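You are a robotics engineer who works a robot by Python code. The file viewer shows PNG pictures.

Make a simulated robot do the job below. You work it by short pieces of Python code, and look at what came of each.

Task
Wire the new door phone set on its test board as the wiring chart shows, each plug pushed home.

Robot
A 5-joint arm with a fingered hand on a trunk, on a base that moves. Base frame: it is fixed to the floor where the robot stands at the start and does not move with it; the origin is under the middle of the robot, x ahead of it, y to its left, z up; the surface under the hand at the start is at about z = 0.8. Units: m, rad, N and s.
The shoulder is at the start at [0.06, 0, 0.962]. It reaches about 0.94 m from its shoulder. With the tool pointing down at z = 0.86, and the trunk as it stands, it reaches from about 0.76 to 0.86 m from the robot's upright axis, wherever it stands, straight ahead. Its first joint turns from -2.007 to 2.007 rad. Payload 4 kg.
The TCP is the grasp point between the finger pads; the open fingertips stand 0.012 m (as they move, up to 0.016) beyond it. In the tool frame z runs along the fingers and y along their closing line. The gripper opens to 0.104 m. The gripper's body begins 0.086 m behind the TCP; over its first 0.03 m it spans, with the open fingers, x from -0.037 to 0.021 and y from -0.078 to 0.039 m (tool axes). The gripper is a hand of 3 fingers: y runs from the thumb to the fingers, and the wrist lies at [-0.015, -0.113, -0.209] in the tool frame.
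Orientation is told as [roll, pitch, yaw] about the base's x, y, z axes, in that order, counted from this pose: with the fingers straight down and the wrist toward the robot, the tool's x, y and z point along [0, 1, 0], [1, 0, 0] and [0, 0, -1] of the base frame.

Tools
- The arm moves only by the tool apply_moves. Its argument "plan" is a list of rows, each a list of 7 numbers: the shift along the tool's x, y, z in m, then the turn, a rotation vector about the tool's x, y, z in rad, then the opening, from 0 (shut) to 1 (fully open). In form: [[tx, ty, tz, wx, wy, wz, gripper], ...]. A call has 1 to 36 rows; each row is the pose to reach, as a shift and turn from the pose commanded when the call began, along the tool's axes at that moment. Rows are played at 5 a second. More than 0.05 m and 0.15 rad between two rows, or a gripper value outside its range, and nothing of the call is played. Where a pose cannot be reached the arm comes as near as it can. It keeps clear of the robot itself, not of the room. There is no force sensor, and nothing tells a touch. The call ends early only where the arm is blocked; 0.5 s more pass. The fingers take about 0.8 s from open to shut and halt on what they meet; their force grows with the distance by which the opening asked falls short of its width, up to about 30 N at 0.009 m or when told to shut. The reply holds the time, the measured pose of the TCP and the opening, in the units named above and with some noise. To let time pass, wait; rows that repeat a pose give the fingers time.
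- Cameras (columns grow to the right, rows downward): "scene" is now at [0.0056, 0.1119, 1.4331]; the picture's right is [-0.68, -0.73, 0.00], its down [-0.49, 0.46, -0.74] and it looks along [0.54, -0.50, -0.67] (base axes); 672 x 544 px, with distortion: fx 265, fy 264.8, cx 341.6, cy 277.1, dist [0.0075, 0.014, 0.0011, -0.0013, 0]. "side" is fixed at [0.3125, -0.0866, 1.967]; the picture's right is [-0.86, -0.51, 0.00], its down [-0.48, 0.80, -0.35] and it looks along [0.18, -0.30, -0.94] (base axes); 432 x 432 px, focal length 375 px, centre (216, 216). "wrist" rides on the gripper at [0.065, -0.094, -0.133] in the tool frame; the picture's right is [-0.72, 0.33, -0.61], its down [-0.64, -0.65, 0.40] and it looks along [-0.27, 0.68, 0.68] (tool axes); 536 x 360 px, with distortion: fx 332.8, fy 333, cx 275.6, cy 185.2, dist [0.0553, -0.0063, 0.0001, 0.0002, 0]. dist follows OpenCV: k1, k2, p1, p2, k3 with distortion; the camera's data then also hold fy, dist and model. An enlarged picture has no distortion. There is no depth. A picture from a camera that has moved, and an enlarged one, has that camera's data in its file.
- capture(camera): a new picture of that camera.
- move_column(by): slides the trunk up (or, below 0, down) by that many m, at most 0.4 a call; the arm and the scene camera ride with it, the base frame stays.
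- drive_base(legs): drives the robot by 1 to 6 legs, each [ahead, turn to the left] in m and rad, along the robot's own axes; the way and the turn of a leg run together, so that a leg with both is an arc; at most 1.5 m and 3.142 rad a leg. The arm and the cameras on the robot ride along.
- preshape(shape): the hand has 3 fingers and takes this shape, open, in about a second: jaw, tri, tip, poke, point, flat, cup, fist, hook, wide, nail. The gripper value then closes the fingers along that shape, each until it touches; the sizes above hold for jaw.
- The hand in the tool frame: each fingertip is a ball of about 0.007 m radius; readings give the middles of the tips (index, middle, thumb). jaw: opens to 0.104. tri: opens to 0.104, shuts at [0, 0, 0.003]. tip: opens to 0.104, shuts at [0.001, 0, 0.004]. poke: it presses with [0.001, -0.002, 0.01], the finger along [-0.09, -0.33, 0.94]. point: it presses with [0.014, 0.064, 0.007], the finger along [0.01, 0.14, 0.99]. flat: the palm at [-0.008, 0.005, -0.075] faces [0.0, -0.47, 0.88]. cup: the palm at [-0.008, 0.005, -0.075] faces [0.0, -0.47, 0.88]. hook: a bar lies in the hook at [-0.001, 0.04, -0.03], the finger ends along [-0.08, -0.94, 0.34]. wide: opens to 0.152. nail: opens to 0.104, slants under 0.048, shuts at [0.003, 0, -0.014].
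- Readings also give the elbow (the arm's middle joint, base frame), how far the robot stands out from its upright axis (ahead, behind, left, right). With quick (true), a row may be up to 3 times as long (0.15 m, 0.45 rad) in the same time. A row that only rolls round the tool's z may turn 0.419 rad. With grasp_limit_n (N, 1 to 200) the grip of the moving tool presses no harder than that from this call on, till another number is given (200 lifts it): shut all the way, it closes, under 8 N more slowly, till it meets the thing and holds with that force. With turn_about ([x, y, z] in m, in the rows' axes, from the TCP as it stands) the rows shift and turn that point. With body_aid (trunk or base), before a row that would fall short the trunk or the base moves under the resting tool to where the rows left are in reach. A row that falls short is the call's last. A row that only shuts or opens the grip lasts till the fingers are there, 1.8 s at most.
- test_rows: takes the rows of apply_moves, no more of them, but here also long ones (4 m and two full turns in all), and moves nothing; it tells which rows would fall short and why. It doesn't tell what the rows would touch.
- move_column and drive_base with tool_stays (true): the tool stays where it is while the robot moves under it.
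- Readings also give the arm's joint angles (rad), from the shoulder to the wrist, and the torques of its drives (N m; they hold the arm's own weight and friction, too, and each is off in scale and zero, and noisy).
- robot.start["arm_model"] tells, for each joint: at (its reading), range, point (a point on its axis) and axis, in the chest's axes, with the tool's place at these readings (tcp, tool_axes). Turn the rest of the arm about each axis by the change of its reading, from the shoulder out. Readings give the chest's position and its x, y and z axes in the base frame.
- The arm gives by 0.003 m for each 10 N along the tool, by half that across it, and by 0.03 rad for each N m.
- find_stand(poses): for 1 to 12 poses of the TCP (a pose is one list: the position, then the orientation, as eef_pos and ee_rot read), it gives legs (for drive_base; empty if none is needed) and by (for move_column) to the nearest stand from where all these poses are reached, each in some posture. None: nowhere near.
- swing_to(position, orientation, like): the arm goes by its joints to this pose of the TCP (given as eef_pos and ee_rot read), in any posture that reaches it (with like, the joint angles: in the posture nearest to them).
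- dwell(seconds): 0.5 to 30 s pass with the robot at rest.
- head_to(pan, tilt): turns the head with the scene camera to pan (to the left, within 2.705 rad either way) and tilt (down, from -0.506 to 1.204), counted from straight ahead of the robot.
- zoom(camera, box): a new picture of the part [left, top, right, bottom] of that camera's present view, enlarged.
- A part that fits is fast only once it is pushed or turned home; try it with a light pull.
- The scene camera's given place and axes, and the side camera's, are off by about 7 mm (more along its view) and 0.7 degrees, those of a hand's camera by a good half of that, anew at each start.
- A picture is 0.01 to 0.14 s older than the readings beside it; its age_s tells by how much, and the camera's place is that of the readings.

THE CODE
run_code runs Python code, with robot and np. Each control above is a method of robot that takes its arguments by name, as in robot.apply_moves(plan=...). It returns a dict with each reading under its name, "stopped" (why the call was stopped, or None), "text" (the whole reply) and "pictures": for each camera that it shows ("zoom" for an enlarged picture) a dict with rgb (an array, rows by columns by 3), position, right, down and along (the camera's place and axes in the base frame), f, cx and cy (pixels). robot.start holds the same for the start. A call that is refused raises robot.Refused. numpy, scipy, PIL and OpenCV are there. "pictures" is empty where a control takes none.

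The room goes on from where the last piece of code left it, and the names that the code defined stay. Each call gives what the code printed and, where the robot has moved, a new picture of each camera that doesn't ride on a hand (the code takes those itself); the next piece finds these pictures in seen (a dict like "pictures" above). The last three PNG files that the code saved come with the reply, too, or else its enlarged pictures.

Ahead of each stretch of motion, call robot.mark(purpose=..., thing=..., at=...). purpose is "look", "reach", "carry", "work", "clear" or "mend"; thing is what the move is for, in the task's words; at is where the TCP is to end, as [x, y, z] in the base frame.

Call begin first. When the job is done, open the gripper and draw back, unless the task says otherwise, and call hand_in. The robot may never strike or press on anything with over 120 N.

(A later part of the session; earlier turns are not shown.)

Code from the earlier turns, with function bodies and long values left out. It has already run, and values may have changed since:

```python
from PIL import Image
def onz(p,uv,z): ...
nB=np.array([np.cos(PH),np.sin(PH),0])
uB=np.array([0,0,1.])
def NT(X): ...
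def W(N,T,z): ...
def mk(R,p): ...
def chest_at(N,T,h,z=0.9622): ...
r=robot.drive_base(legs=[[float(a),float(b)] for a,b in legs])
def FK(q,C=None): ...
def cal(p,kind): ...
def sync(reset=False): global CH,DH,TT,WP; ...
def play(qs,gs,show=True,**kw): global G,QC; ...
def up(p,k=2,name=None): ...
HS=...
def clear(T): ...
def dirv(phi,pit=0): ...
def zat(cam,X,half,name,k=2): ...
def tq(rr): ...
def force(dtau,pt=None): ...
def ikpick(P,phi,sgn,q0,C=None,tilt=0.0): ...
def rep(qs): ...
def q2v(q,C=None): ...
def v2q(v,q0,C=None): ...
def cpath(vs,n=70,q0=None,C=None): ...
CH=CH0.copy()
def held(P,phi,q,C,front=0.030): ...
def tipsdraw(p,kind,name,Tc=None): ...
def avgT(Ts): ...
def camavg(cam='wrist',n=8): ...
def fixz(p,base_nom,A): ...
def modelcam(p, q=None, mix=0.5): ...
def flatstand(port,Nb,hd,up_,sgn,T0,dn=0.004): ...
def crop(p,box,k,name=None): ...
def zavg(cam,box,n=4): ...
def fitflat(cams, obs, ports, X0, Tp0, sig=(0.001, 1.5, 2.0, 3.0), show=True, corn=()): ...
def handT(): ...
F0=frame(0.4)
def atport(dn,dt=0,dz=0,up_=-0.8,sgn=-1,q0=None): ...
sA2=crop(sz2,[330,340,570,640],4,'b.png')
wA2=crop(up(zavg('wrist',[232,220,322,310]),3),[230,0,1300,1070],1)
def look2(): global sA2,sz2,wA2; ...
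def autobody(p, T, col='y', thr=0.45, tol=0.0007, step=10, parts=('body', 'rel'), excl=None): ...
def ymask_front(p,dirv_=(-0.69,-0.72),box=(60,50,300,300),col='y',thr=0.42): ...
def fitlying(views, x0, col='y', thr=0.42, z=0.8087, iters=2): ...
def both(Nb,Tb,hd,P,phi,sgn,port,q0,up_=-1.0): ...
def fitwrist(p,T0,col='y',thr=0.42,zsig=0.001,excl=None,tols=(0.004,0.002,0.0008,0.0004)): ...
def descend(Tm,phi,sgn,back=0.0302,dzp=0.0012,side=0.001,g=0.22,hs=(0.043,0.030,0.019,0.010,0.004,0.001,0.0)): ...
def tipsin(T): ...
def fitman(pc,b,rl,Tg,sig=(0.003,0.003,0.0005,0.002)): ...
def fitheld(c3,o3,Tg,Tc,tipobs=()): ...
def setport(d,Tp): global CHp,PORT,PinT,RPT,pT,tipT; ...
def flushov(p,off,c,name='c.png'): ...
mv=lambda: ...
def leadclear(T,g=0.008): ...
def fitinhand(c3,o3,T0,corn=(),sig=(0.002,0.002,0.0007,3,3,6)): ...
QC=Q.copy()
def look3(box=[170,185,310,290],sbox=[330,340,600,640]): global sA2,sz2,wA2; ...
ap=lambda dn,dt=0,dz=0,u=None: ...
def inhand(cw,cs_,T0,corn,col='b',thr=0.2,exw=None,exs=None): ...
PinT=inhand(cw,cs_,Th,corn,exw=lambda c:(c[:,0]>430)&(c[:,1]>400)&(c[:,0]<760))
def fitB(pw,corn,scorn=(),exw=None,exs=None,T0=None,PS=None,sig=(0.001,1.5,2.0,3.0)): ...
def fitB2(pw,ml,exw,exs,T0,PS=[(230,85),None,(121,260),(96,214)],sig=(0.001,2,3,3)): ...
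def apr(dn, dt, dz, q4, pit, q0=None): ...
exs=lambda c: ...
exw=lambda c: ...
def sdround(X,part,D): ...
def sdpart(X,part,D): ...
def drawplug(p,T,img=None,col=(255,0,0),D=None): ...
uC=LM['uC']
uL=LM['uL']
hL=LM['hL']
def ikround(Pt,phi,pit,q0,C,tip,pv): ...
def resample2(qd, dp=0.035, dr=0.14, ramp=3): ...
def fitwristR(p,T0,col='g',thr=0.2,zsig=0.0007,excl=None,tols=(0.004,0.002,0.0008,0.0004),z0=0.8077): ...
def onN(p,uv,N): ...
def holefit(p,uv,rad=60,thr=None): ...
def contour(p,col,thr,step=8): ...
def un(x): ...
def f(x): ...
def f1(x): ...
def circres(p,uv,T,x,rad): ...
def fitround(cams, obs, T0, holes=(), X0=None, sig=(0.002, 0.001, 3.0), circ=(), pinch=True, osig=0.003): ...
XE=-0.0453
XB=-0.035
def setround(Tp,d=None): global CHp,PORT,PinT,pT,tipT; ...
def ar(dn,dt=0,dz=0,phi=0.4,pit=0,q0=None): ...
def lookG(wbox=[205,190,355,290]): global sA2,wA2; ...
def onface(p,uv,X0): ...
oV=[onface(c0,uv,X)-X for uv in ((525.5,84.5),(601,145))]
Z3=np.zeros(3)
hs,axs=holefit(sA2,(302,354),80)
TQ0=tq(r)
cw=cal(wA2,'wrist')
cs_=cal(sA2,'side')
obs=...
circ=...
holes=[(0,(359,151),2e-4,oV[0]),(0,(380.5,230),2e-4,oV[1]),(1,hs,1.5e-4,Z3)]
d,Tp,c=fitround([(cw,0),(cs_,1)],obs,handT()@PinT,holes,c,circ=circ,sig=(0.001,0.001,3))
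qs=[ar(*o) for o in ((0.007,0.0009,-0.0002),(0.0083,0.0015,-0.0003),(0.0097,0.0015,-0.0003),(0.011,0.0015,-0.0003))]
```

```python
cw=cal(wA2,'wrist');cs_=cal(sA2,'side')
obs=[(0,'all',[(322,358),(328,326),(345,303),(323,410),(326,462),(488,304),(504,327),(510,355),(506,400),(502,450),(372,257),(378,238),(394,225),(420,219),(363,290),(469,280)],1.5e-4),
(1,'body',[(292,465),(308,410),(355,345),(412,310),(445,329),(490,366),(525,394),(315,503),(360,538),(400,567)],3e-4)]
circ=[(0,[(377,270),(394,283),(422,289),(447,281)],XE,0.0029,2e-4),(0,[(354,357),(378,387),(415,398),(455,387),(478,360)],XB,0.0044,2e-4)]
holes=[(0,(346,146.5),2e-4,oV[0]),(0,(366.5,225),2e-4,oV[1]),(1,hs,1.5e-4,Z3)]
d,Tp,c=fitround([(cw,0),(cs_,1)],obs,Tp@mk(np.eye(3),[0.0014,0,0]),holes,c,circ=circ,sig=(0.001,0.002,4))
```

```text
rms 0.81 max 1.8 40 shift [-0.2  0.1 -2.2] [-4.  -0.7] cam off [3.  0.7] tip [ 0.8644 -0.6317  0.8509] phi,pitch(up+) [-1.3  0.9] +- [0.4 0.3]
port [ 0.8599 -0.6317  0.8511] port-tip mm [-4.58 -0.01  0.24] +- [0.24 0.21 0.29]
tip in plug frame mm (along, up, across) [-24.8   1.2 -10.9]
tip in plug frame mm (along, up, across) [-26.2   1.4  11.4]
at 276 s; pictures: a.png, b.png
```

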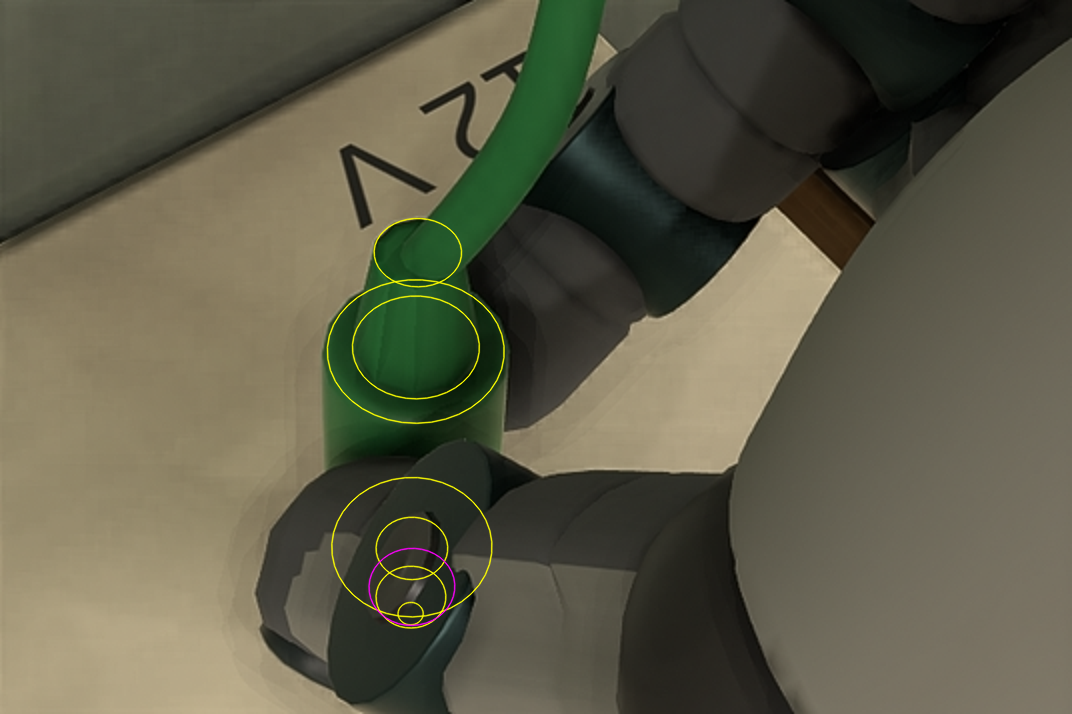

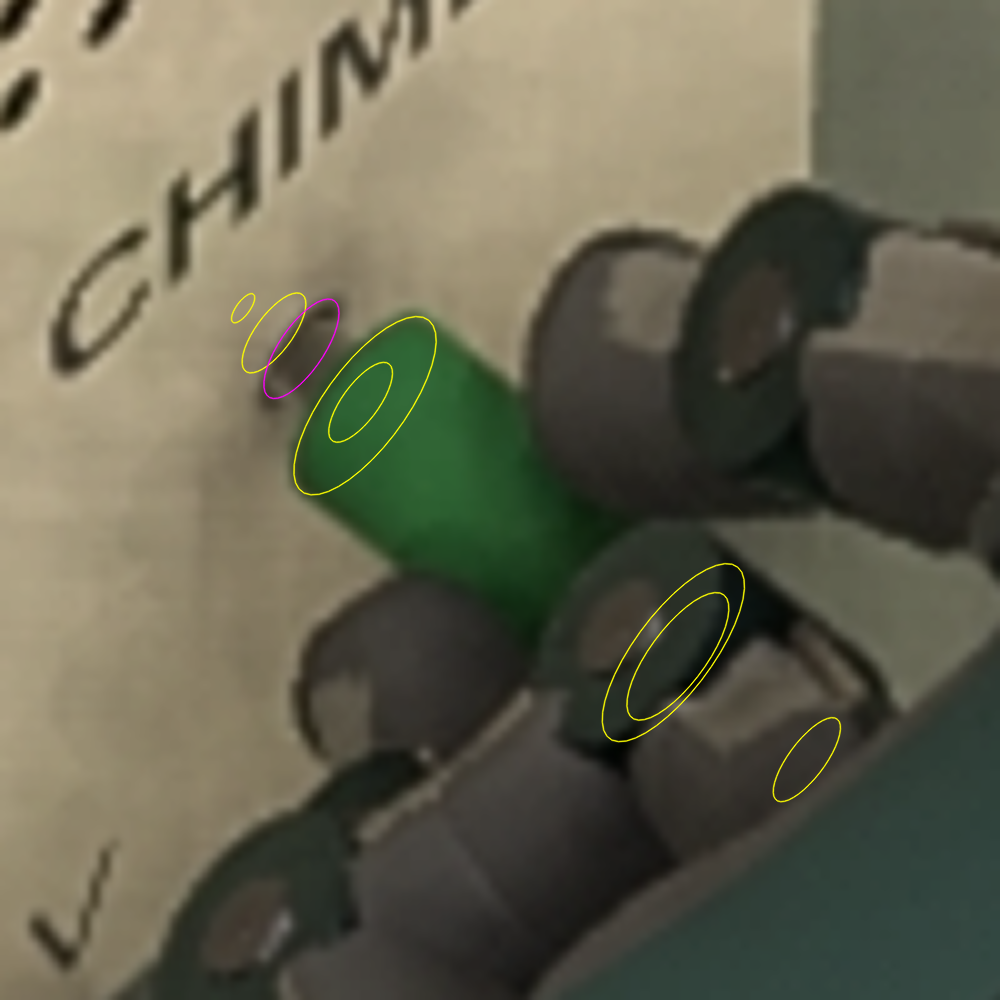

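```python
qs=[ar(*o) for o in ((0.0118,0.0008,0.0001),(0.013,0.0004,0.0003),(0.0143,0.0004,0.0003),(0.0156,0.0004,0.0003))]
play(qs,0,grasp_limit_n=12);print(sync(),NT(force(tq(r)-TQ0)))
lookG()
```

```text
t 276.8 stopped None NT [ 0.8416 -0.6315  0.8545] w 0.0115 tips [[0.0009, 0.0105, 0.0033], [-0.0073, -0.0023, -0.0591], [0.0016, -0.0114, 0.0029]] q [ 1.159  0.918  1.056  0.433 -1.792] tq [  2.89 -20.55  -9.4   -2.07  -0.52] chest z 0.9615 
 q err [-0.0021 -0.0052  0.0108  0.005   0.0006]
([[-0.0022, 0.0013, -0.001], [-0.0039, -0.0, -0.002]], array([-0.0015,  0.0073,  0.0014])) [-8.1782  1.1838 -1.7969]
at 277 s; pictures: scene, side, a.png, b.png
```

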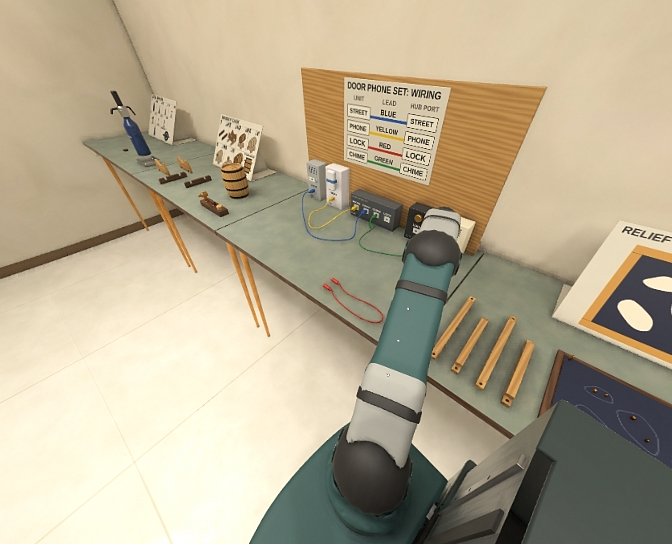

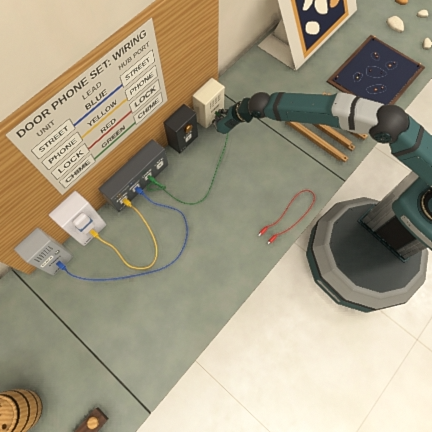

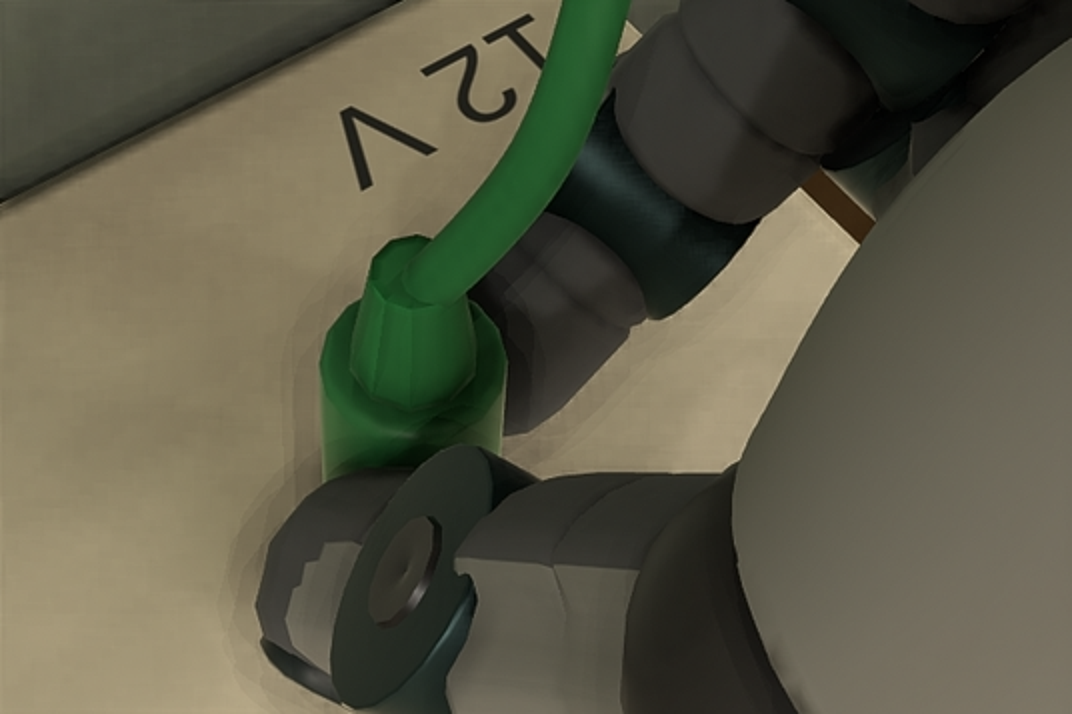

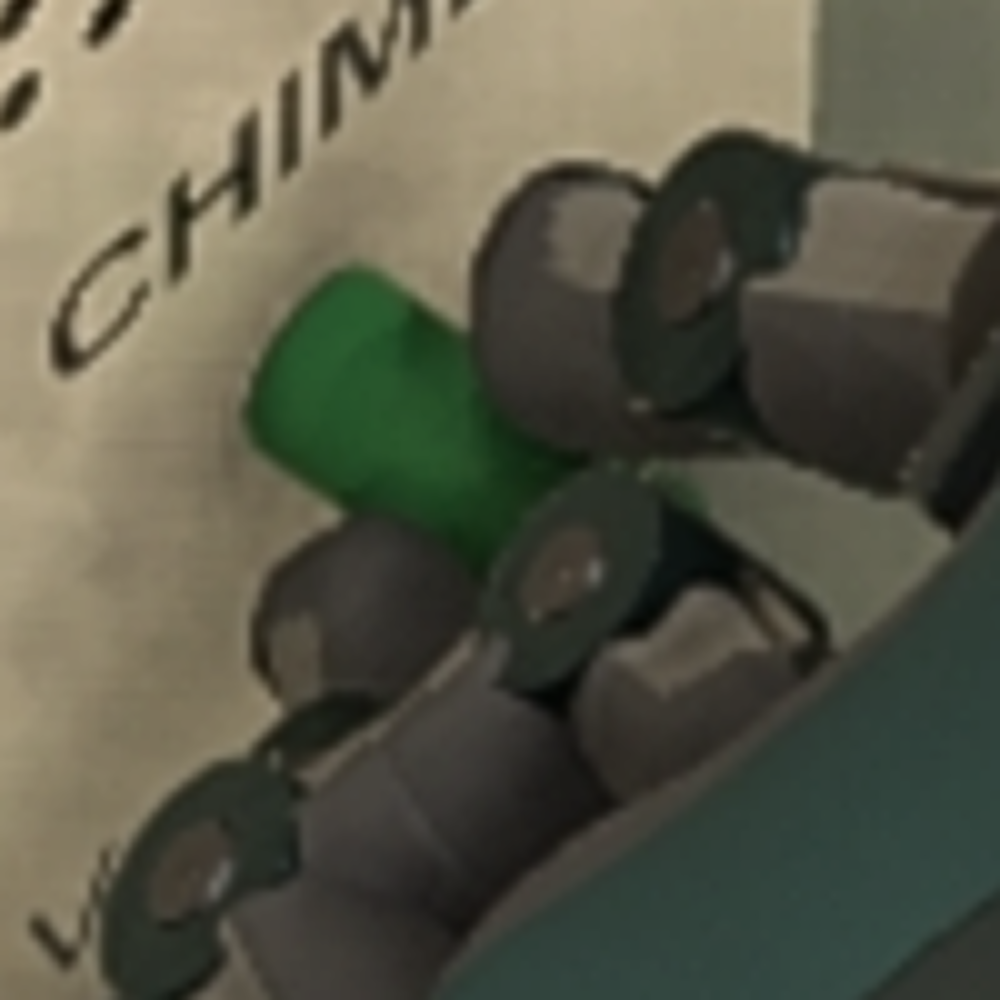

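```python
sprev=sA2['rgb'].copy()
qs=[ar(*o) for o in ((0.017,0.0004,0.0003),(0.0185,0.0004,0.0003),(0.020,0.0004,0.0003))]
play(qs,0,grasp_limit_n=13);print(sync(),NT(force(tq(r)-TQ0)))
lookG()
def sbs(): Image.fromarray(np.hstack([sprev[150:750,150:750],sA2['rgb'][150:750,150:750]])).save('b.png')
sbs()
```

```text
t 277.6 stopped None NT [ 0.8439 -0.631   0.8549] w 0.0133 tips [[0.0009, 0.0105, 0.0033], [-0.0073, -0.0023, -0.0591], [0.0013, -0.0109, 0.0027]] q [ 1.161  0.932  1.03   0.447 -1.792] tq [  4.4  -21.61 -11.05  -3.17  -0.72] chest z 0.9608 
 q err [-0.0017 -0.0077  0.0156  0.0042  0.0027]
([[-0.0041, 0.0009, -0.0011], [-0.0058, 0.0008, -0.0016]], array([-0.0005,  0.0102, -0.0014])) [-14.0939   0.4847  -2.249 ]
at 278 s; pictures: scene, side, a.png, b.png
```

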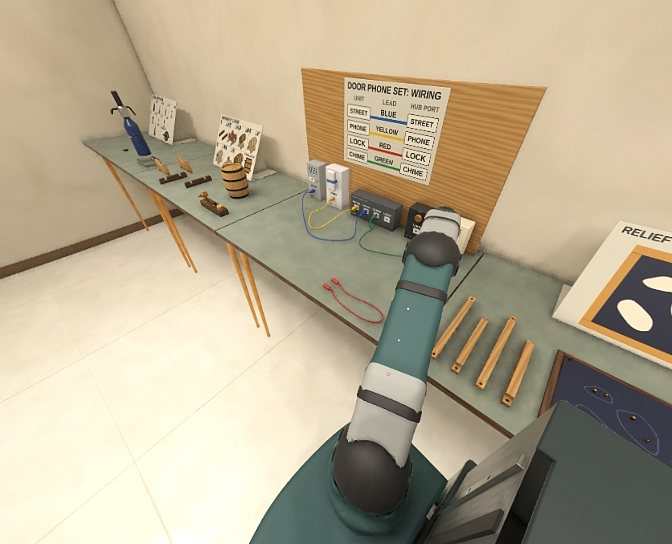

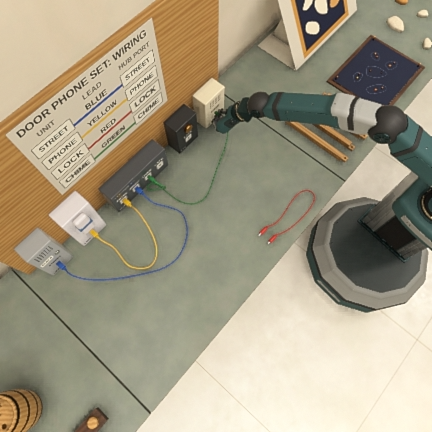

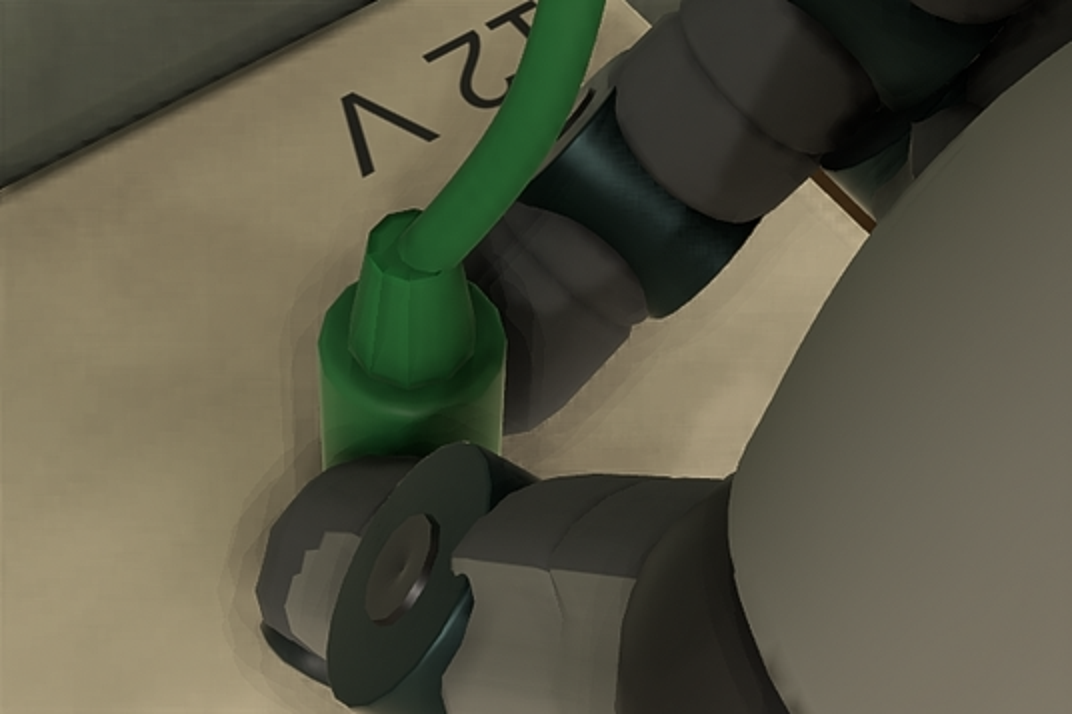

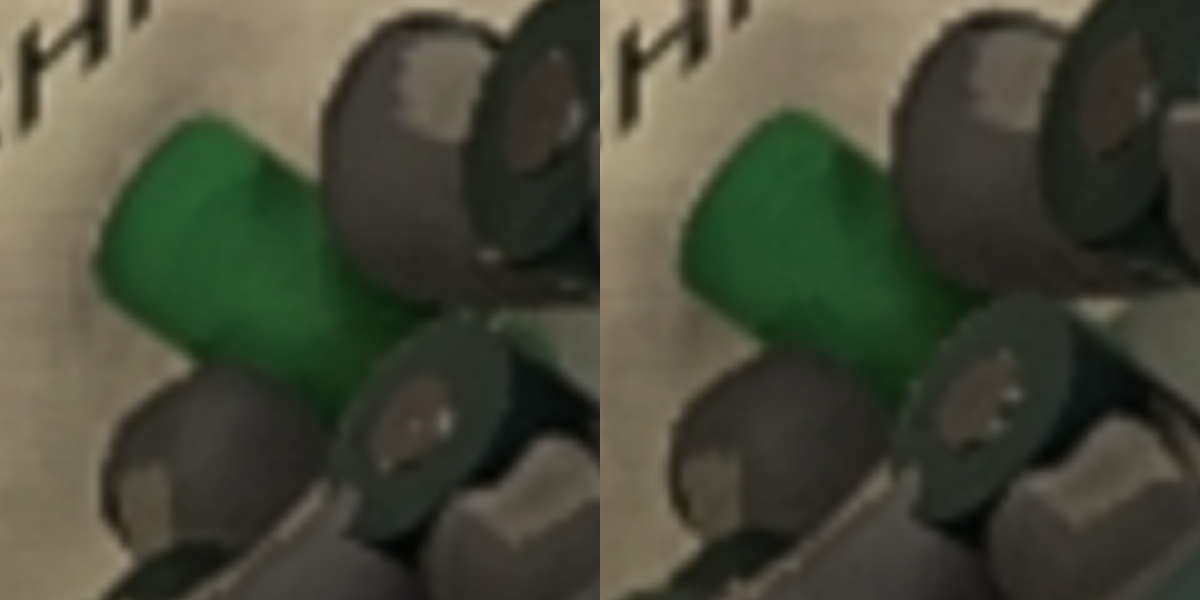

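```python
sprev=sA2['rgb'].copy()
qs=[ar(*o) for o in ((0.0212,0.0002,0.0003),(0.0224,0.0,0.0003))]
play(qs,0,grasp_limit_n=14);print(sync(),NT(force(tq(r)-TQ0)))
lookG();sbs()
def flushR(p,hs,X0):
    pc=cal(p,'side');c=onface(pc,hs,X0);return drawplug(pc,mk(F0,c+F0[:,0]*0.0095))
Image.fromarray(flushR(sA2,hs,uC)).save('c.png')
```

```text
t 278.3 stopped None NT [ 0.847  -0.6292  0.8545] w 0.0136 tips [[0.0018, 0.0096, 0.0035], [-0.0073, -0.0023, -0.0591], [0.0013, -0.0109, 0.0027]] q [ 1.161  0.941  1.012  0.457 -1.798] tq [  5.61 -20.9   -9.95  -2.92  -0.7 ] chest z 0.9609 
 q err [-0.003  -0.0076  0.0142  0.0061 -0.0014]
([[-0.0053, 0.0032, -0.0007], [-0.0047, 0.0029, -0.002]], array([-0.0036,  0.0112,  0.004 ])) [-14.0053   2.1959  -1.1254]
at 278 s; pictures: scene, side, a.png, b.png, c.png
```

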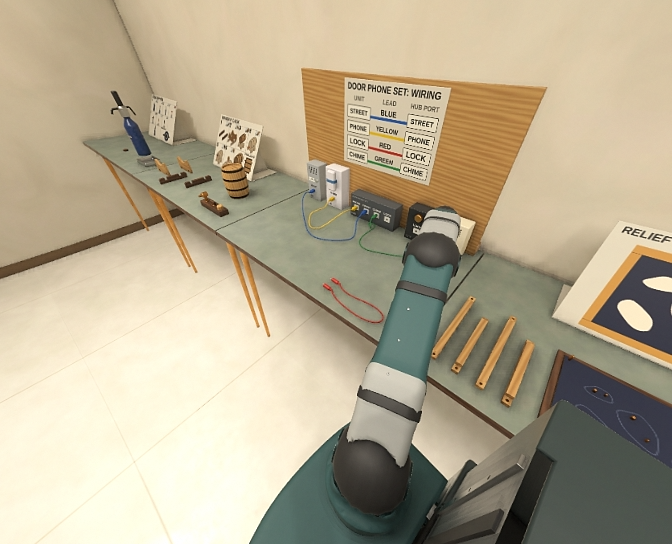

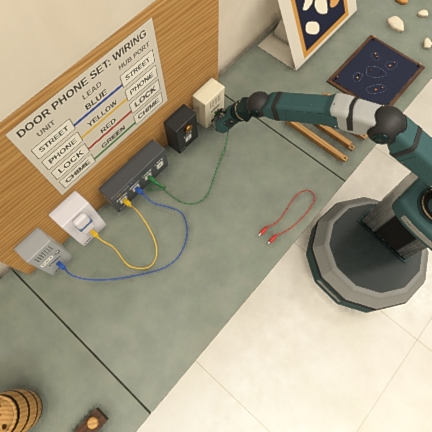

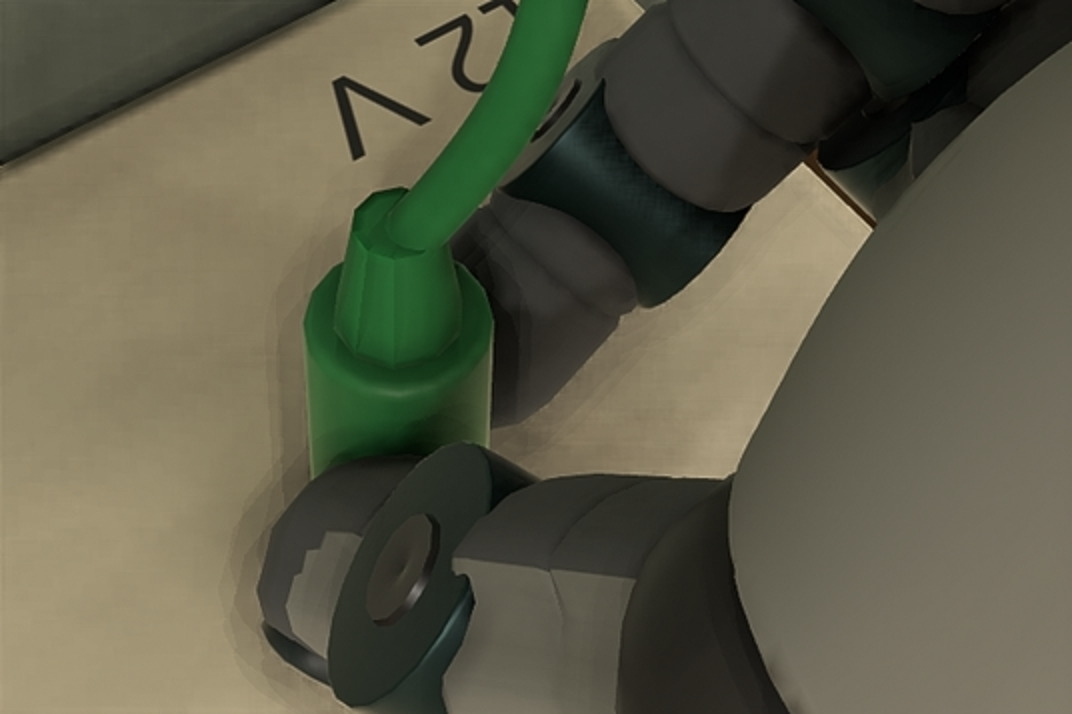

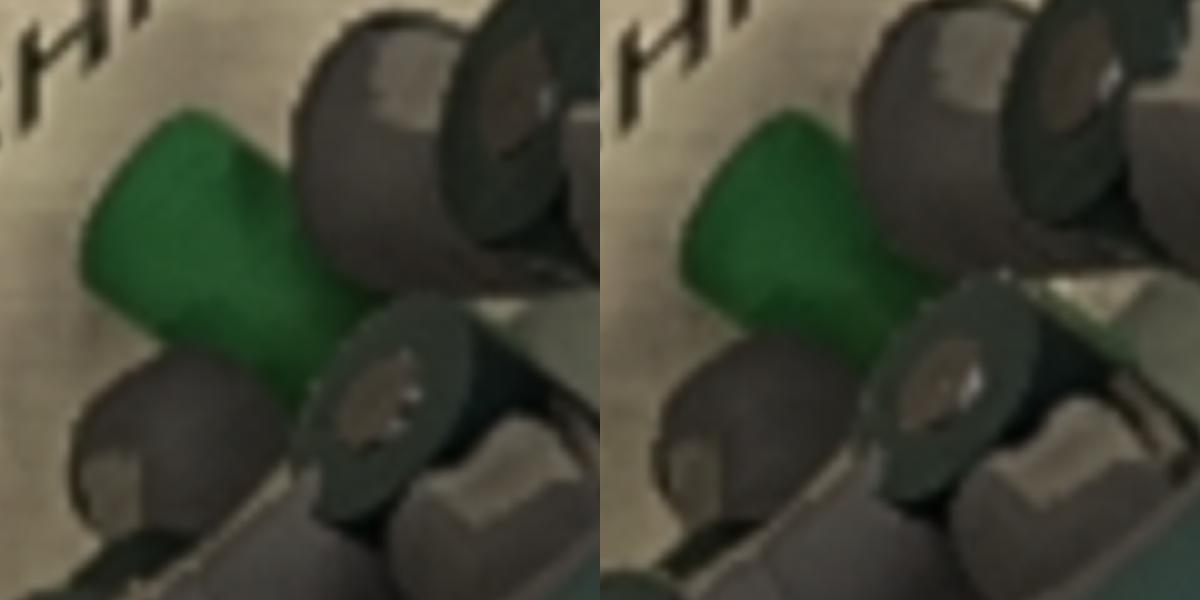

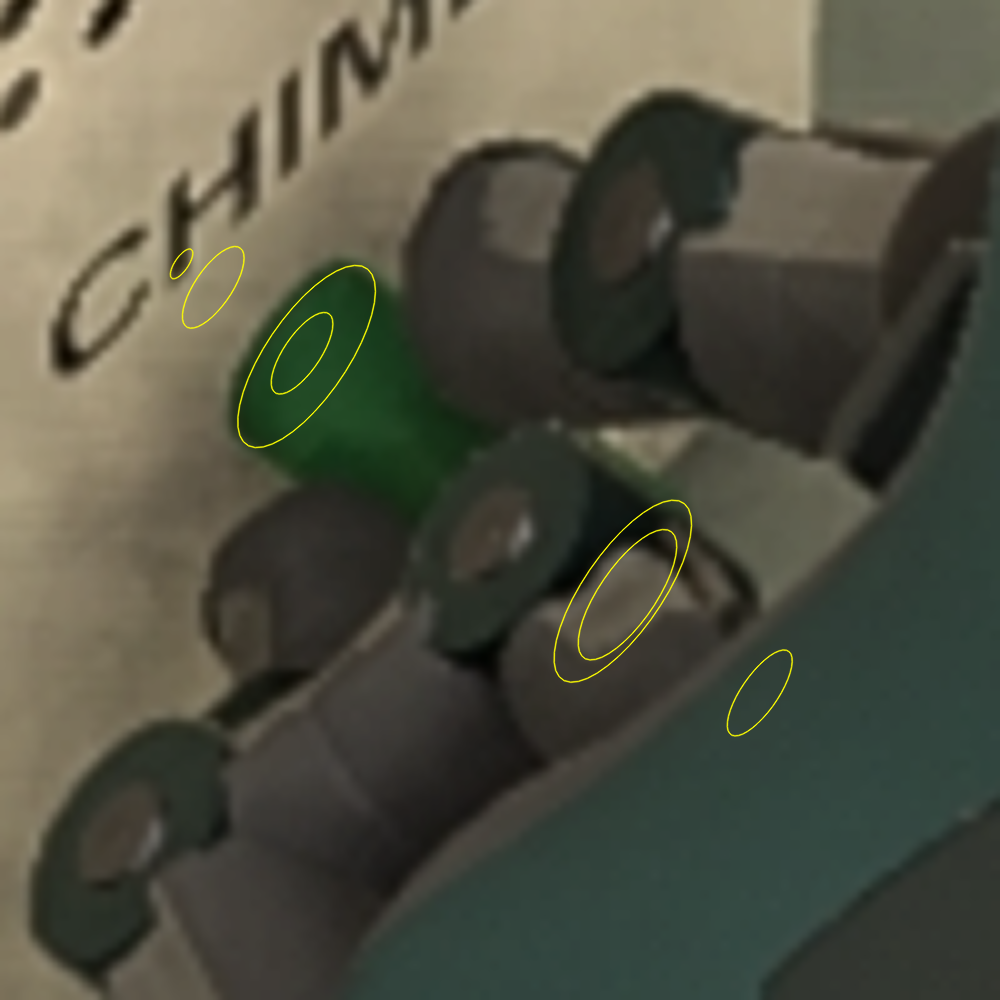

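```python
qs=[ar(*o) for o in ((0.0195,0.0008,0.0003),(0.0165,0.0018,0.0003),(0.0148,0.002,0.0003),(0.0136,0.002,0.0003))]
play(qs,0,grasp_limit_n=6);print(sync(),NT(force(tq(r)-TQ0)))
lookG();sbs()
zr=cal(zat('side',W(0.445,-0.43,0.81),22,None),'side')
TR1,_=fitlying([zr],[0.4216,-0.389,0.090],'r',0.25,z=0.808);TR2,_=fitlying([zr],[0.461,-0.391,0.090],'r',0.25,z=0.808)
Image.fromarray(drawplug(zr,TR2,drawplug(zr,TR1))).save('a.png')
zl=cal(zat('side',W(0.445,-0.52,0.81),45,'c.png'),'side')
```

```text
t 279.2 stopped None NT [ 0.8444 -0.6293  0.8552] w 0.012 tips [[0.0009, 0.0113, 0.0022], [-0.0073, -0.0023, -0.0591], [-0.0019, -0.011, 0.0018]] q [ 1.157  0.922  1.047  0.431 -1.794] tq [ -0.88 -21.03  -7.34  -0.94  -0.21] chest z 0.962 
 q err [-0.0015  0.0047 -0.0093  0.0089 -0.005 ]
([[0.0013, -0.0008, -0.0016], [0.001, -0.0003, -0.0013]], array([-0.0031,  0.0056,  0.0024])) [ 1.4457  0.4592 -3.0483]
tip [ 0.4228 -0.3909] phi 87.5 off [] rms 0.6 [66]
tip [ 0.462  -0.3922] phi 88.0 off [] rms 0.68 [65]
at 279 s; pictures: scene, side, b.png, a.png, c.png
```

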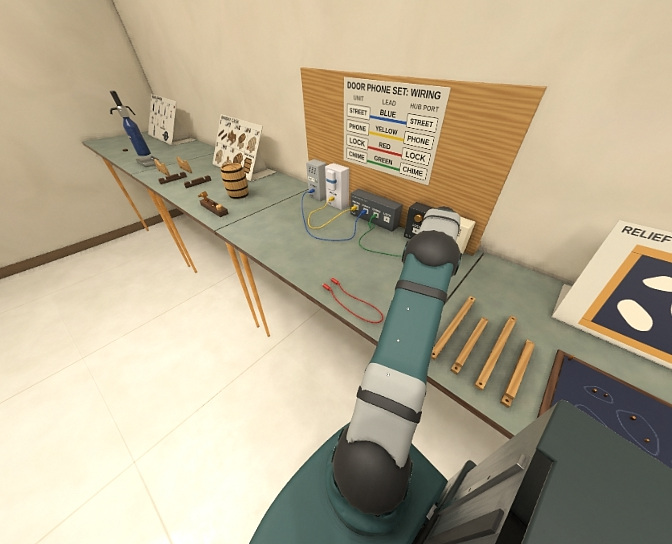

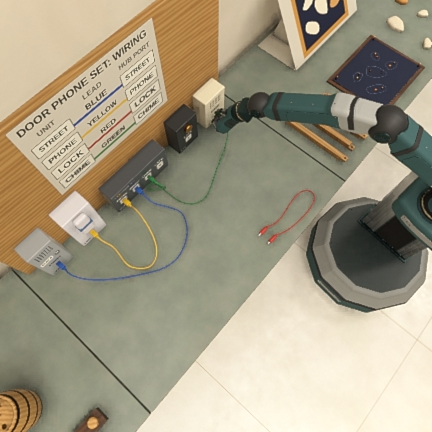

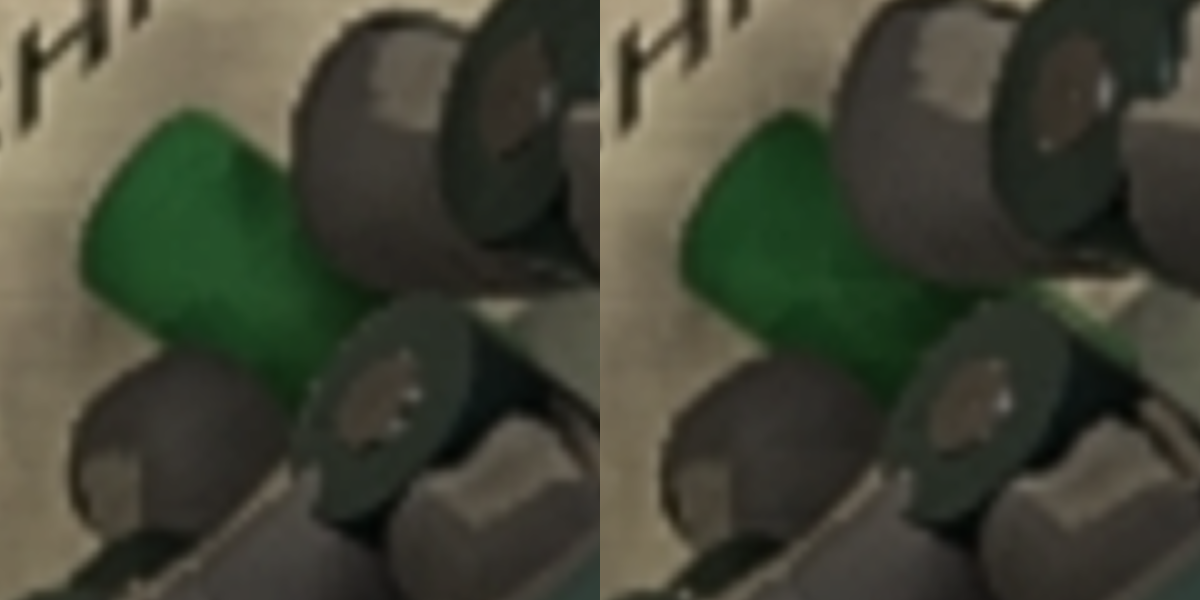

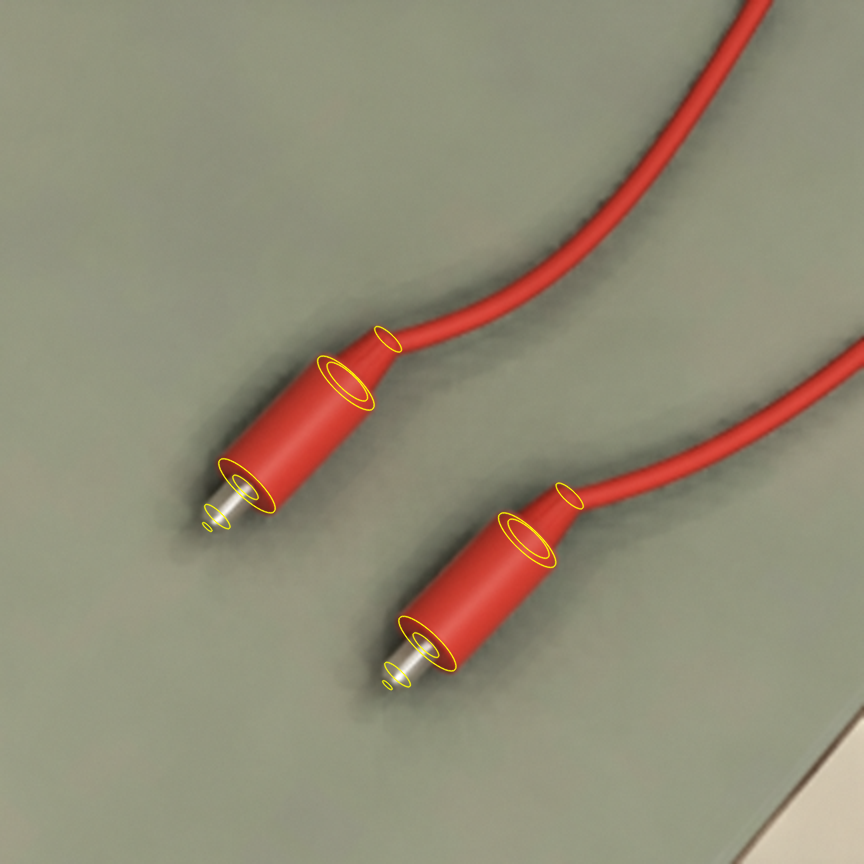

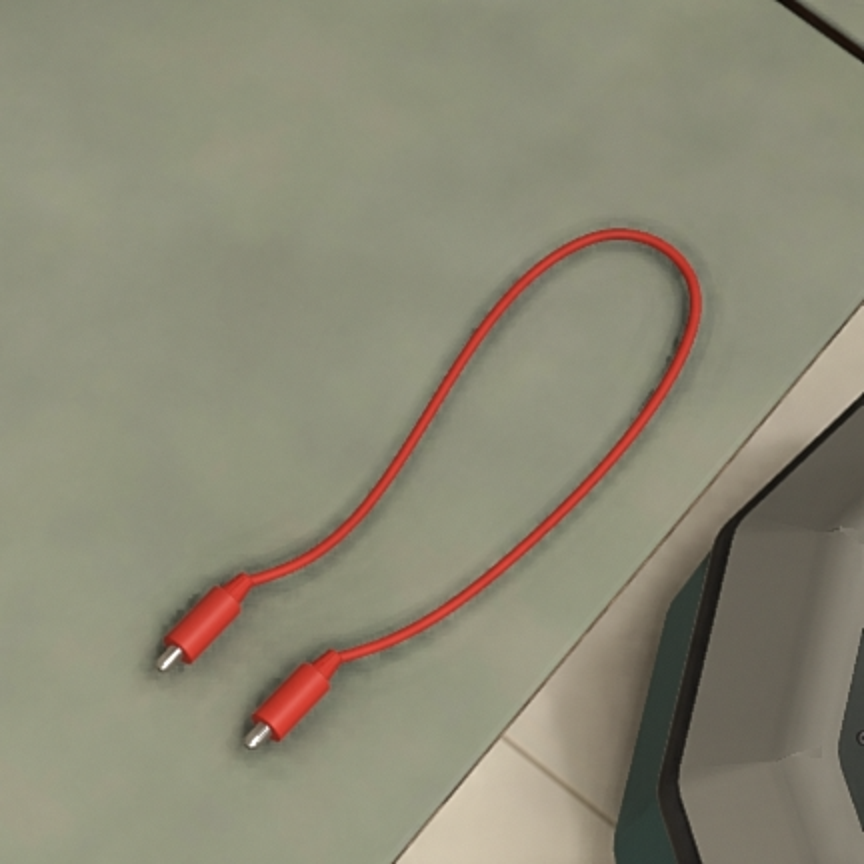

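```python
pts=[(248,580),(300,563),(350,523),(400,460),(440,395),(490,320),(540,267),(580,242),(620,234),(665,247),(692,280),(696,310),(680,360),(640,425),(580,495),(520,552),(450,608),(390,642),(340,657)]
RL=np.array([NT(onz(zl,p,0.804)) for p in pts]);print(RL.round(3).tolist(),np.linalg.norm(np.diff(RL,axis=0),axis=1).sum())
C=CH
for nm,TT_,ph in (('front',TR1,87.5),('rear',TR2,88.0)):
    Pk=TT_[:3,3]-dirv(ph)*0.027;Pk[2]=0.8075
    for Nb,Tb,hd in ((None,None,None),(0.08,-0.82,90),(0.08,-0.76,90),(0.08,-0.70,90)):
        C=CH if Nb is None else chest_at(Nb,Tb,hd)
        q,th,e=ikpick(Pk,ph,1,np.array([0.9,0.3,2.0,0.2,0.8]),C,0);print(nm,Tb,'th',round(th,1),q.round(2),round(e,4),clear(FK(q,C))[:2])
q,th,e=ikpick(TR1[:3,3]-dirv(87.5)*0.027,87.5,1,np.array([0.9,0.3,2.0,0.2,0.8]),CH,0);tip,Rp=held(TR1[:3,3]-dirv(87.5)*0.027,87.5,q,CH,0.027)
for Tb in (-0.85,-0.8,-0.75,-0.7,-0.6,-0.5):
    C=chest_at(0.08,Tb,95)
    for nm,pt in (('uL',uL),('hL',hL)):
        q2,e2=ikround(pt+0.02*nB,0.4,0,np.array([1.4,1,1,0.5,2.2]),C,tip,Rp[:,0]);T2=FK(q2,C)
        print(Tb,nm,q2.round(2),round(e2,4),clear(FK(ikround(pt+0.009*nB,0.4,0,q2,C,tip,Rp[:,0])[0],C)),'y',NT(T2[:3,1]).round(2),'z',NT(T2[:3,2]).round(2))
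```

```text
[[0.46, -0.439, 0.804], [0.451, -0.455, 0.804], [0.447, -0.478, 0.804], [0.449, -0.508, 0.804], [0.453, -0.536, 0.804], [0.458, -0.57, 0.804], [0.457, -0.598, 0.804], [0.453, -0.615, 0.804], [0.444, -0.627, 0.804], [0.429, -0.634, 0.804], [0.414, -0.63, 0.804], [0.406, -0.621, 0.804], [0.399, -0.602, 0.804], [0.395, -0.574, 0.804], [0.395, -0.539, 0.804], [0.397, -0.509, 0.804], [0.403, -0.477, 0.804], [0.411, -0.454, 0.804], [0.42, -0.438, 0.804]] 0.42770222138261876
front None th 58.0 [ 0.66  0.5   2.39 -0.88  1.21] 0.0 (np.float64(-0.0021), 1)
front -0.82 th 44.2 [ 0.87  0.32  2.5  -0.63  1.02] 0.0 (np.float64(-0.0022), 1)
front -0.76 th 34.7 [ 0.97  0.19  2.56 -0.47  0.85] 0.0 (np.float64(-0.0022), 1)
front -0.7 th 23.4 [ 1.08  0.09  2.57 -0.22  0.66] 0.0132 (np.float64(-0.0022), 0)
rear None th 48.8 [ 0.72  0.46  2.27 -0.61  1.08] 0.0 (np.float64(-0.0021), 1)
rear -0.82 th 38.3 [ 0.92  0.33  2.37 -0.46  0.92] 0.0 (np.float64(-0.0022), 1)
rear -0.76 th 30.4 [ 1.01  0.24  2.43 -0.34  0.77] 0.0 (np.float64(-0.0022), 1)
rear -0.7 th 23.2 [ 1.12  0.16  2.48 -0.25  0.62] 0.0 (np.float64(-0.0023), 1)
-0.85 uL [1.29 0.98 1.07 0.27 2.84] 0.0 (np.float64(0.0145), 6, np.float64(0.0089), 1) y [ 0.   -0.25 -0.97] z [ 0.84  0.52 -0.13]
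-0.85 hL [1.13 1.25 0.58 0.45 2.99] 0.0155 (np.float64(0.0133), 6, np.float64(0.0086), 1) y [ 0.01 -0.13 -0.99] z [ 0.82  0.57 -0.07]
-0.8 uL [1.35 0.93 1.16 0.26 2.76] 0.0 (np.float64(0.0157), 6, np.float64(0.0089), 1) y [ 0.   -0.31 -0.95] z [ 0.84  0.51 -0.17]
-0.8 hL [1.18 1.11 0.85 0.32 2.99] 0.0011 (np.float64(0.0133), 6, np.float64(0.0086), 1) y [ 0.   -0.13 -0.99] z [ 0.84  0.53 -0.07]
-0.75 uL [1.41 0.89 1.23 0.25 2.67] 0.0 (np.float64(0.017), 6, np.float64(0.0089), 1) y [ 0.   -0.38 -0.93] z [ 0.85  0.5  -0.2 ]
-0.75 hL [1.24 1.03 0.99 0.28 2.92] 0.0 (np.float64(0.0142), 6, np.float64(0.0086), 1) y [ 0.   -0.19 -0.98] z [ 0.84  0.52 -0.1 ]
-0.7 uL [1.48 0.86 1.28 0.25 2.58] 0.0 (np.float64(0.0184), 6, np.float64(0.0089), 1) y [ 0.   -0.43 -0.9 ] z [ 0.85  0.48 -0.23]
-0.7 hL [1.3  0.97 1.1  0.26 2.83] 0.0 (np.float64(0.0154), 6, np.float64(0.0086), 1) y [ 0.   -0.26 -0.97] z [ 0.84  0.52 -0.14]
-0.6 uL [1.61 0.82 1.33 0.24 2.39] 0.0 (np.float64(0.0214), 6, np.float64(0.0089), 1) y [ 0.   -0.55 -0.84] z [ 0.85  0.45 -0.29]
-0.6 hL [1.42 0.88 1.25 0.25 2.65] 0.0 (np.float64(0.018), 6, np.float64(0.0086), 1) y [ 0.   -0.39 -0.92] z [ 0.85  0.49 -0.2 ]
-0.5 uL [1.75 0.83 1.32 0.25 2.2 ] 0.0 (np.float64(0.0246), 6, np.float64(0.009), 1) y [ 0.   -0.65 -0.76] z [ 0.85  0.41 -0.34]
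-0.5 hL [1.56 0.83 1.33 0.24 2.47] 0.0 (np.float64(0.0208), 6, np.float64(0.0087), 1) y [ 0.   -0.5  -0.87] z [ 0.85  0.46 -0.27]
at 279 s; pictures: none, as the robot has not moved
```

```python
for Tb in (-0.62,-0.70,-0.78):
    C=chest_at(0.08,Tb,90)
    for ph in (120,140,160,175,190):
        Pk=W(0.435,-0.42,0.8075);az=np.arctan2(-0.42-Tb-0.06,0.355)
        q,th,e=ikpick(Pk,ph,-1,np.array([np.pi/2-az,0.6,1.6,1.6,2.2]),C,0);tip,Rp=held(Pk,ph,q,C,0.027)
        q2,e2=ikround(uL+0.018*nB,0.4,0,np.array([1.3,1,1,0.5,-1.7]),C,tip,Rp[:,0]);T2=FK(ikround(uL+0.009*nB,0.4,0,q2,C,tip,Rp[:,0])[0],C)
        print(Tb,ph,'th',round(th,1),q.round(2),round(e,4),clear(FK(q,C))[:2],'| ins',q2.round(2),round(e2,4),clear(T2)[2:],'y',NT(T2[:3,1]).round(2))
```

```text
-0.62 120 th 5.4 [1.17 0.54 1.77 1.48 2.99] 0.0 (np.float64(-0.0026), 1) | ins [ 1.43  1.31  0.21  1.19 -1.55] 0.1036 (np.float64(0.0062), 6) y [ 0.14  0.83 -0.55]
-0.62 140 th 26.1 [1.23 0.63 1.67 1.61 2.46] 0.0 (np.float64(-0.0029), 1) | ins [ 1.43  1.3   0.21  1.22 -1.72] 0.0127 (np.float64(0.008), 7) y [-0.   0.8 -0.6]
-0.62 160 th 60.8 [1.28 0.94 1.35 2.01 1.87] 0.0152 (np.float64(-0.0039), 14) | ins [ 1.43  0.82  1.32  0.17 -2.15] 0.0 (np.float64(0.0095), 0) y [ 0.06  0.69 -0.73]
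-0.62 175 th 63.9 [1.28 0.95 1.34 2.01 1.75] 0.0766 (np.float64(-0.0068), 14) | ins [ 1.43  0.81  1.44 -0.14 -1.9 ] 0.0 (np.float64(0.0069), 0) y [ 0.27  0.8  -0.53]
-0.62 190 th 64.9 [1.29 0.96 1.33 2.01 1.64] 0.1448 (np.float64(-0.0084), 14) | ins [ 1.44  0.81  1.48 -0.31 -1.45] 0.0 (np.float64(0.0044), 0) y [ 0.48  0.87 -0.15]
-0.7 120 th 5.0 [0.99 0.63 1.61 1.55 2.99] 0.0466 (np.float64(-0.0026), 1) | ins [ 1.33  1.32  0.21  1.13 -1.6 ] 0.1428 (np.float64(0.0088), 0) y [ 0.04  0.83 -0.55]
-0.7 140 th 14.4 [1.02 0.65 1.59 1.59 2.74] 0.0 (np.float64(-0.0027), 1) | ins [ 1.33  1.32  0.21  1.13 -1.52] 0.0801 (np.float64(0.0091), 7) y [ 0.1   0.85 -0.52]
-0.7 160 th 41.5 [1.07 0.85 1.35 1.87 2.17] 0.0 (np.float64(-0.0031), 1) | ins [ 1.33  1.02  0.8   0.74 -1.78] 0.0 (np.float64(0.0096), 1) y [-0.01  0.8  -0.59]
-0.7 175 th 55.7 [1.09 0.97 1.22 2.01 1.89] 0.0383 (np.float64(-0.0036), 0) | ins [ 1.33  0.86  1.22  0.2  -1.82] 0.0 (np.float64(0.0087), 0) y [ 0.13  0.83 -0.54]
-0.7 190 th 58.6 [1.1  0.98 1.21 2.01 1.74] 0.0998 (np.float64(-0.0048), 0) | ins [ 1.33  0.84  1.34 -0.06 -1.53] 0.0 (np.float64(0.0063), 0) y [ 0.33  0.9  -0.28]
-0.78 120 th 4.8 [0.85 0.76 1.39 1.65 2.99] 0.0828 (np.float64(-0.0026), 1) | ins [ 1.24  1.34  0.21  1.03 -1.63] 0.1823 (np.float64(0.0067), 1) y [-0.02  0.84 -0.54]
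-0.78 140 th 6.7 [0.85 0.76 1.39 1.65 2.95] 0.0 (np.float64(-0.0026), 1) | ins [ 1.24  1.33  0.21  1.   -1.35] 0.1359 (np.float64(0.0072), 0) y [ 0.19  0.89 -0.42]
-0.78 160 th 27.4 [0.9  0.86 1.25 1.81 2.43] 0.0 (np.float64(-0.0029), 1) | ins [ 1.24  1.32  0.21  1.04 -1.52] 0.047 (np.float64(0.01), 0) y [ 0.05  0.86 -0.5 ]
-0.78 175 th 44.8 [0.92 1.01 1.06 2.01 2.07] 0.0167 (np.float64(-0.0031), 0) | ins [ 1.23  1.04  0.79  0.62 -1.64] 0.0 (np.float64(0.0097), 0) y [ 0.05  0.86 -0.5 ]
-0.78 190 th 49.6 [0.94 1.03 1.04 2.01 1.88] 0.0667 (np.float64(-0.0046), 0) | ins [ 1.24  0.94  1.04  0.29 -1.48] 0.0 (np.float64(0.0077), 0) y [ 0.22  0.92 -0.33]
at 279 s; pictures: none, as the robot has not moved
```

```python
phR=88.0;PR=TR2[:3,3]-dirv(phR)*0.027;PR[2]=0.8075
qpre,th,e=ikpick(PR-dirv(phR)*0.012+uB*0.035,phR,1,np.array([0.72,0.46,2.27,-0.61,1.08]),None,0);print(qpre.round(2),th)
v0=q2v(QC);zt=FK(QC)[:3,2];ve=q2v(qpre)
va=v0.copy();va[:3]+=0.0012*nB
v1=v0.copy();v1[:3]+=-0.03*zt+0.003*uB
v2=v0.copy();v2[:3]+=-0.07*zt+0.012*uB;v2[3:]=v0[3:]+(ve[3:]-v0[3:])*0.06
v3=v0*0.45+ve*0.55;v3[2]=0.905
v4=v0*0.08+ve*0.92;v4[2]=0.875
qs=[v2q(va,QC)]*2+resample2(cpath([v1,v2,v3,v4,ve],140),0.032,0.143);rep(qs)
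print(min((FK(q)@np.r_[HS[14,:3],1])[2] for q in qs))
for Tb in (-0.68,-0.63,-0.58):
    q,th,e=ikpick(PR,phR,1,qpre,CH,0);tip,Rp=held(PR,phR,q,CH,0.027);C=chest_at(0.08,Tb,90)
    q2,e2=ikround(hL+0.02*nB,0.4,0,np.array([1.4,1,1,0.5,2.2]),C,tip,Rp[:,0]);print(Tb,q2.round(2),e2.round(4))
```

```text
[ 0.73  0.34  2.29 -0.48  1.06] 46.84524249134222
24 rows; min table 0.0329 min board 0.0096
[[0.841, -0.629, 0.855], [0.816, -0.618, 0.873], [0.755, -0.587, 0.905], [0.706, -0.561, 0.907], [0.661, -0.536, 0.909], [0.607, -0.508, 0.908], [0.544, -0.477, 0.897], [0.479, -0.444, 0.869], [0.46, -0.434, 0.845]]
0.9377206908149022
-0.68 [1.24 0.96 1.05 0.45 2.58] 0.0
-0.63 [1.31 0.91 1.13 0.43 2.5 ] 0.0
-0.58 [1.37 0.87 1.19 0.42 2.41] 0.0
at 279 s; pictures: none, as the robot has not moved
```

```python
robot.mark(purpose='clear',thing='green plug in the CHIME unit',at=[float(x) for x in v2[:3]])
robot.mark(purpose='reach',thing='red plug for hub LOCK',at=[float(x) for x in PR])
play(qs,[0.19,0.21]+[0.21]*(len(qs)-2));print(sync(True),sync())
wz=up(zavg('wrist',[150,200,330,320]),2,None)
Tm,ph,Tc=fitwristR(wz,TR2,'r',0.25)
zat('side',uC-0.02*nB,30,'b.png');
```

```text
t 284.9 stopped None NT [ 0.4633 -0.4361  0.8442] w 0.0204 tips [[0.0004, 0.0178, 0.0041], [-0.0083, -0.0033, -0.0471], [-0.0005, -0.0187, 0.0026]] q [ 0.733  0.339  2.292 -0.473  1.054] tq [ -0.32 -11.43  -3.71  -0.93  -0.19] chest z 0.962 
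 q err [ 0.0017 -0.002   0.0019  0.0092 -0.0027]
([[-0.0007, -0.0005, -0.0021], [-0.0005, -0.0013, -0.0022]], array([-0.0068,  0.0097, -0.0006])) ([[-0.0007, -0.0005, -0.0021], [-0.0005, -0.0013, -0.0022]], array([-0.0068,  0.0097, -0.0006]))
tip (model frame) [ 0.4662 -0.3955  0.8077] phi 44.8 rms 0.76 16
at 285 s; pictures: scene, side, a.png, b.png
```

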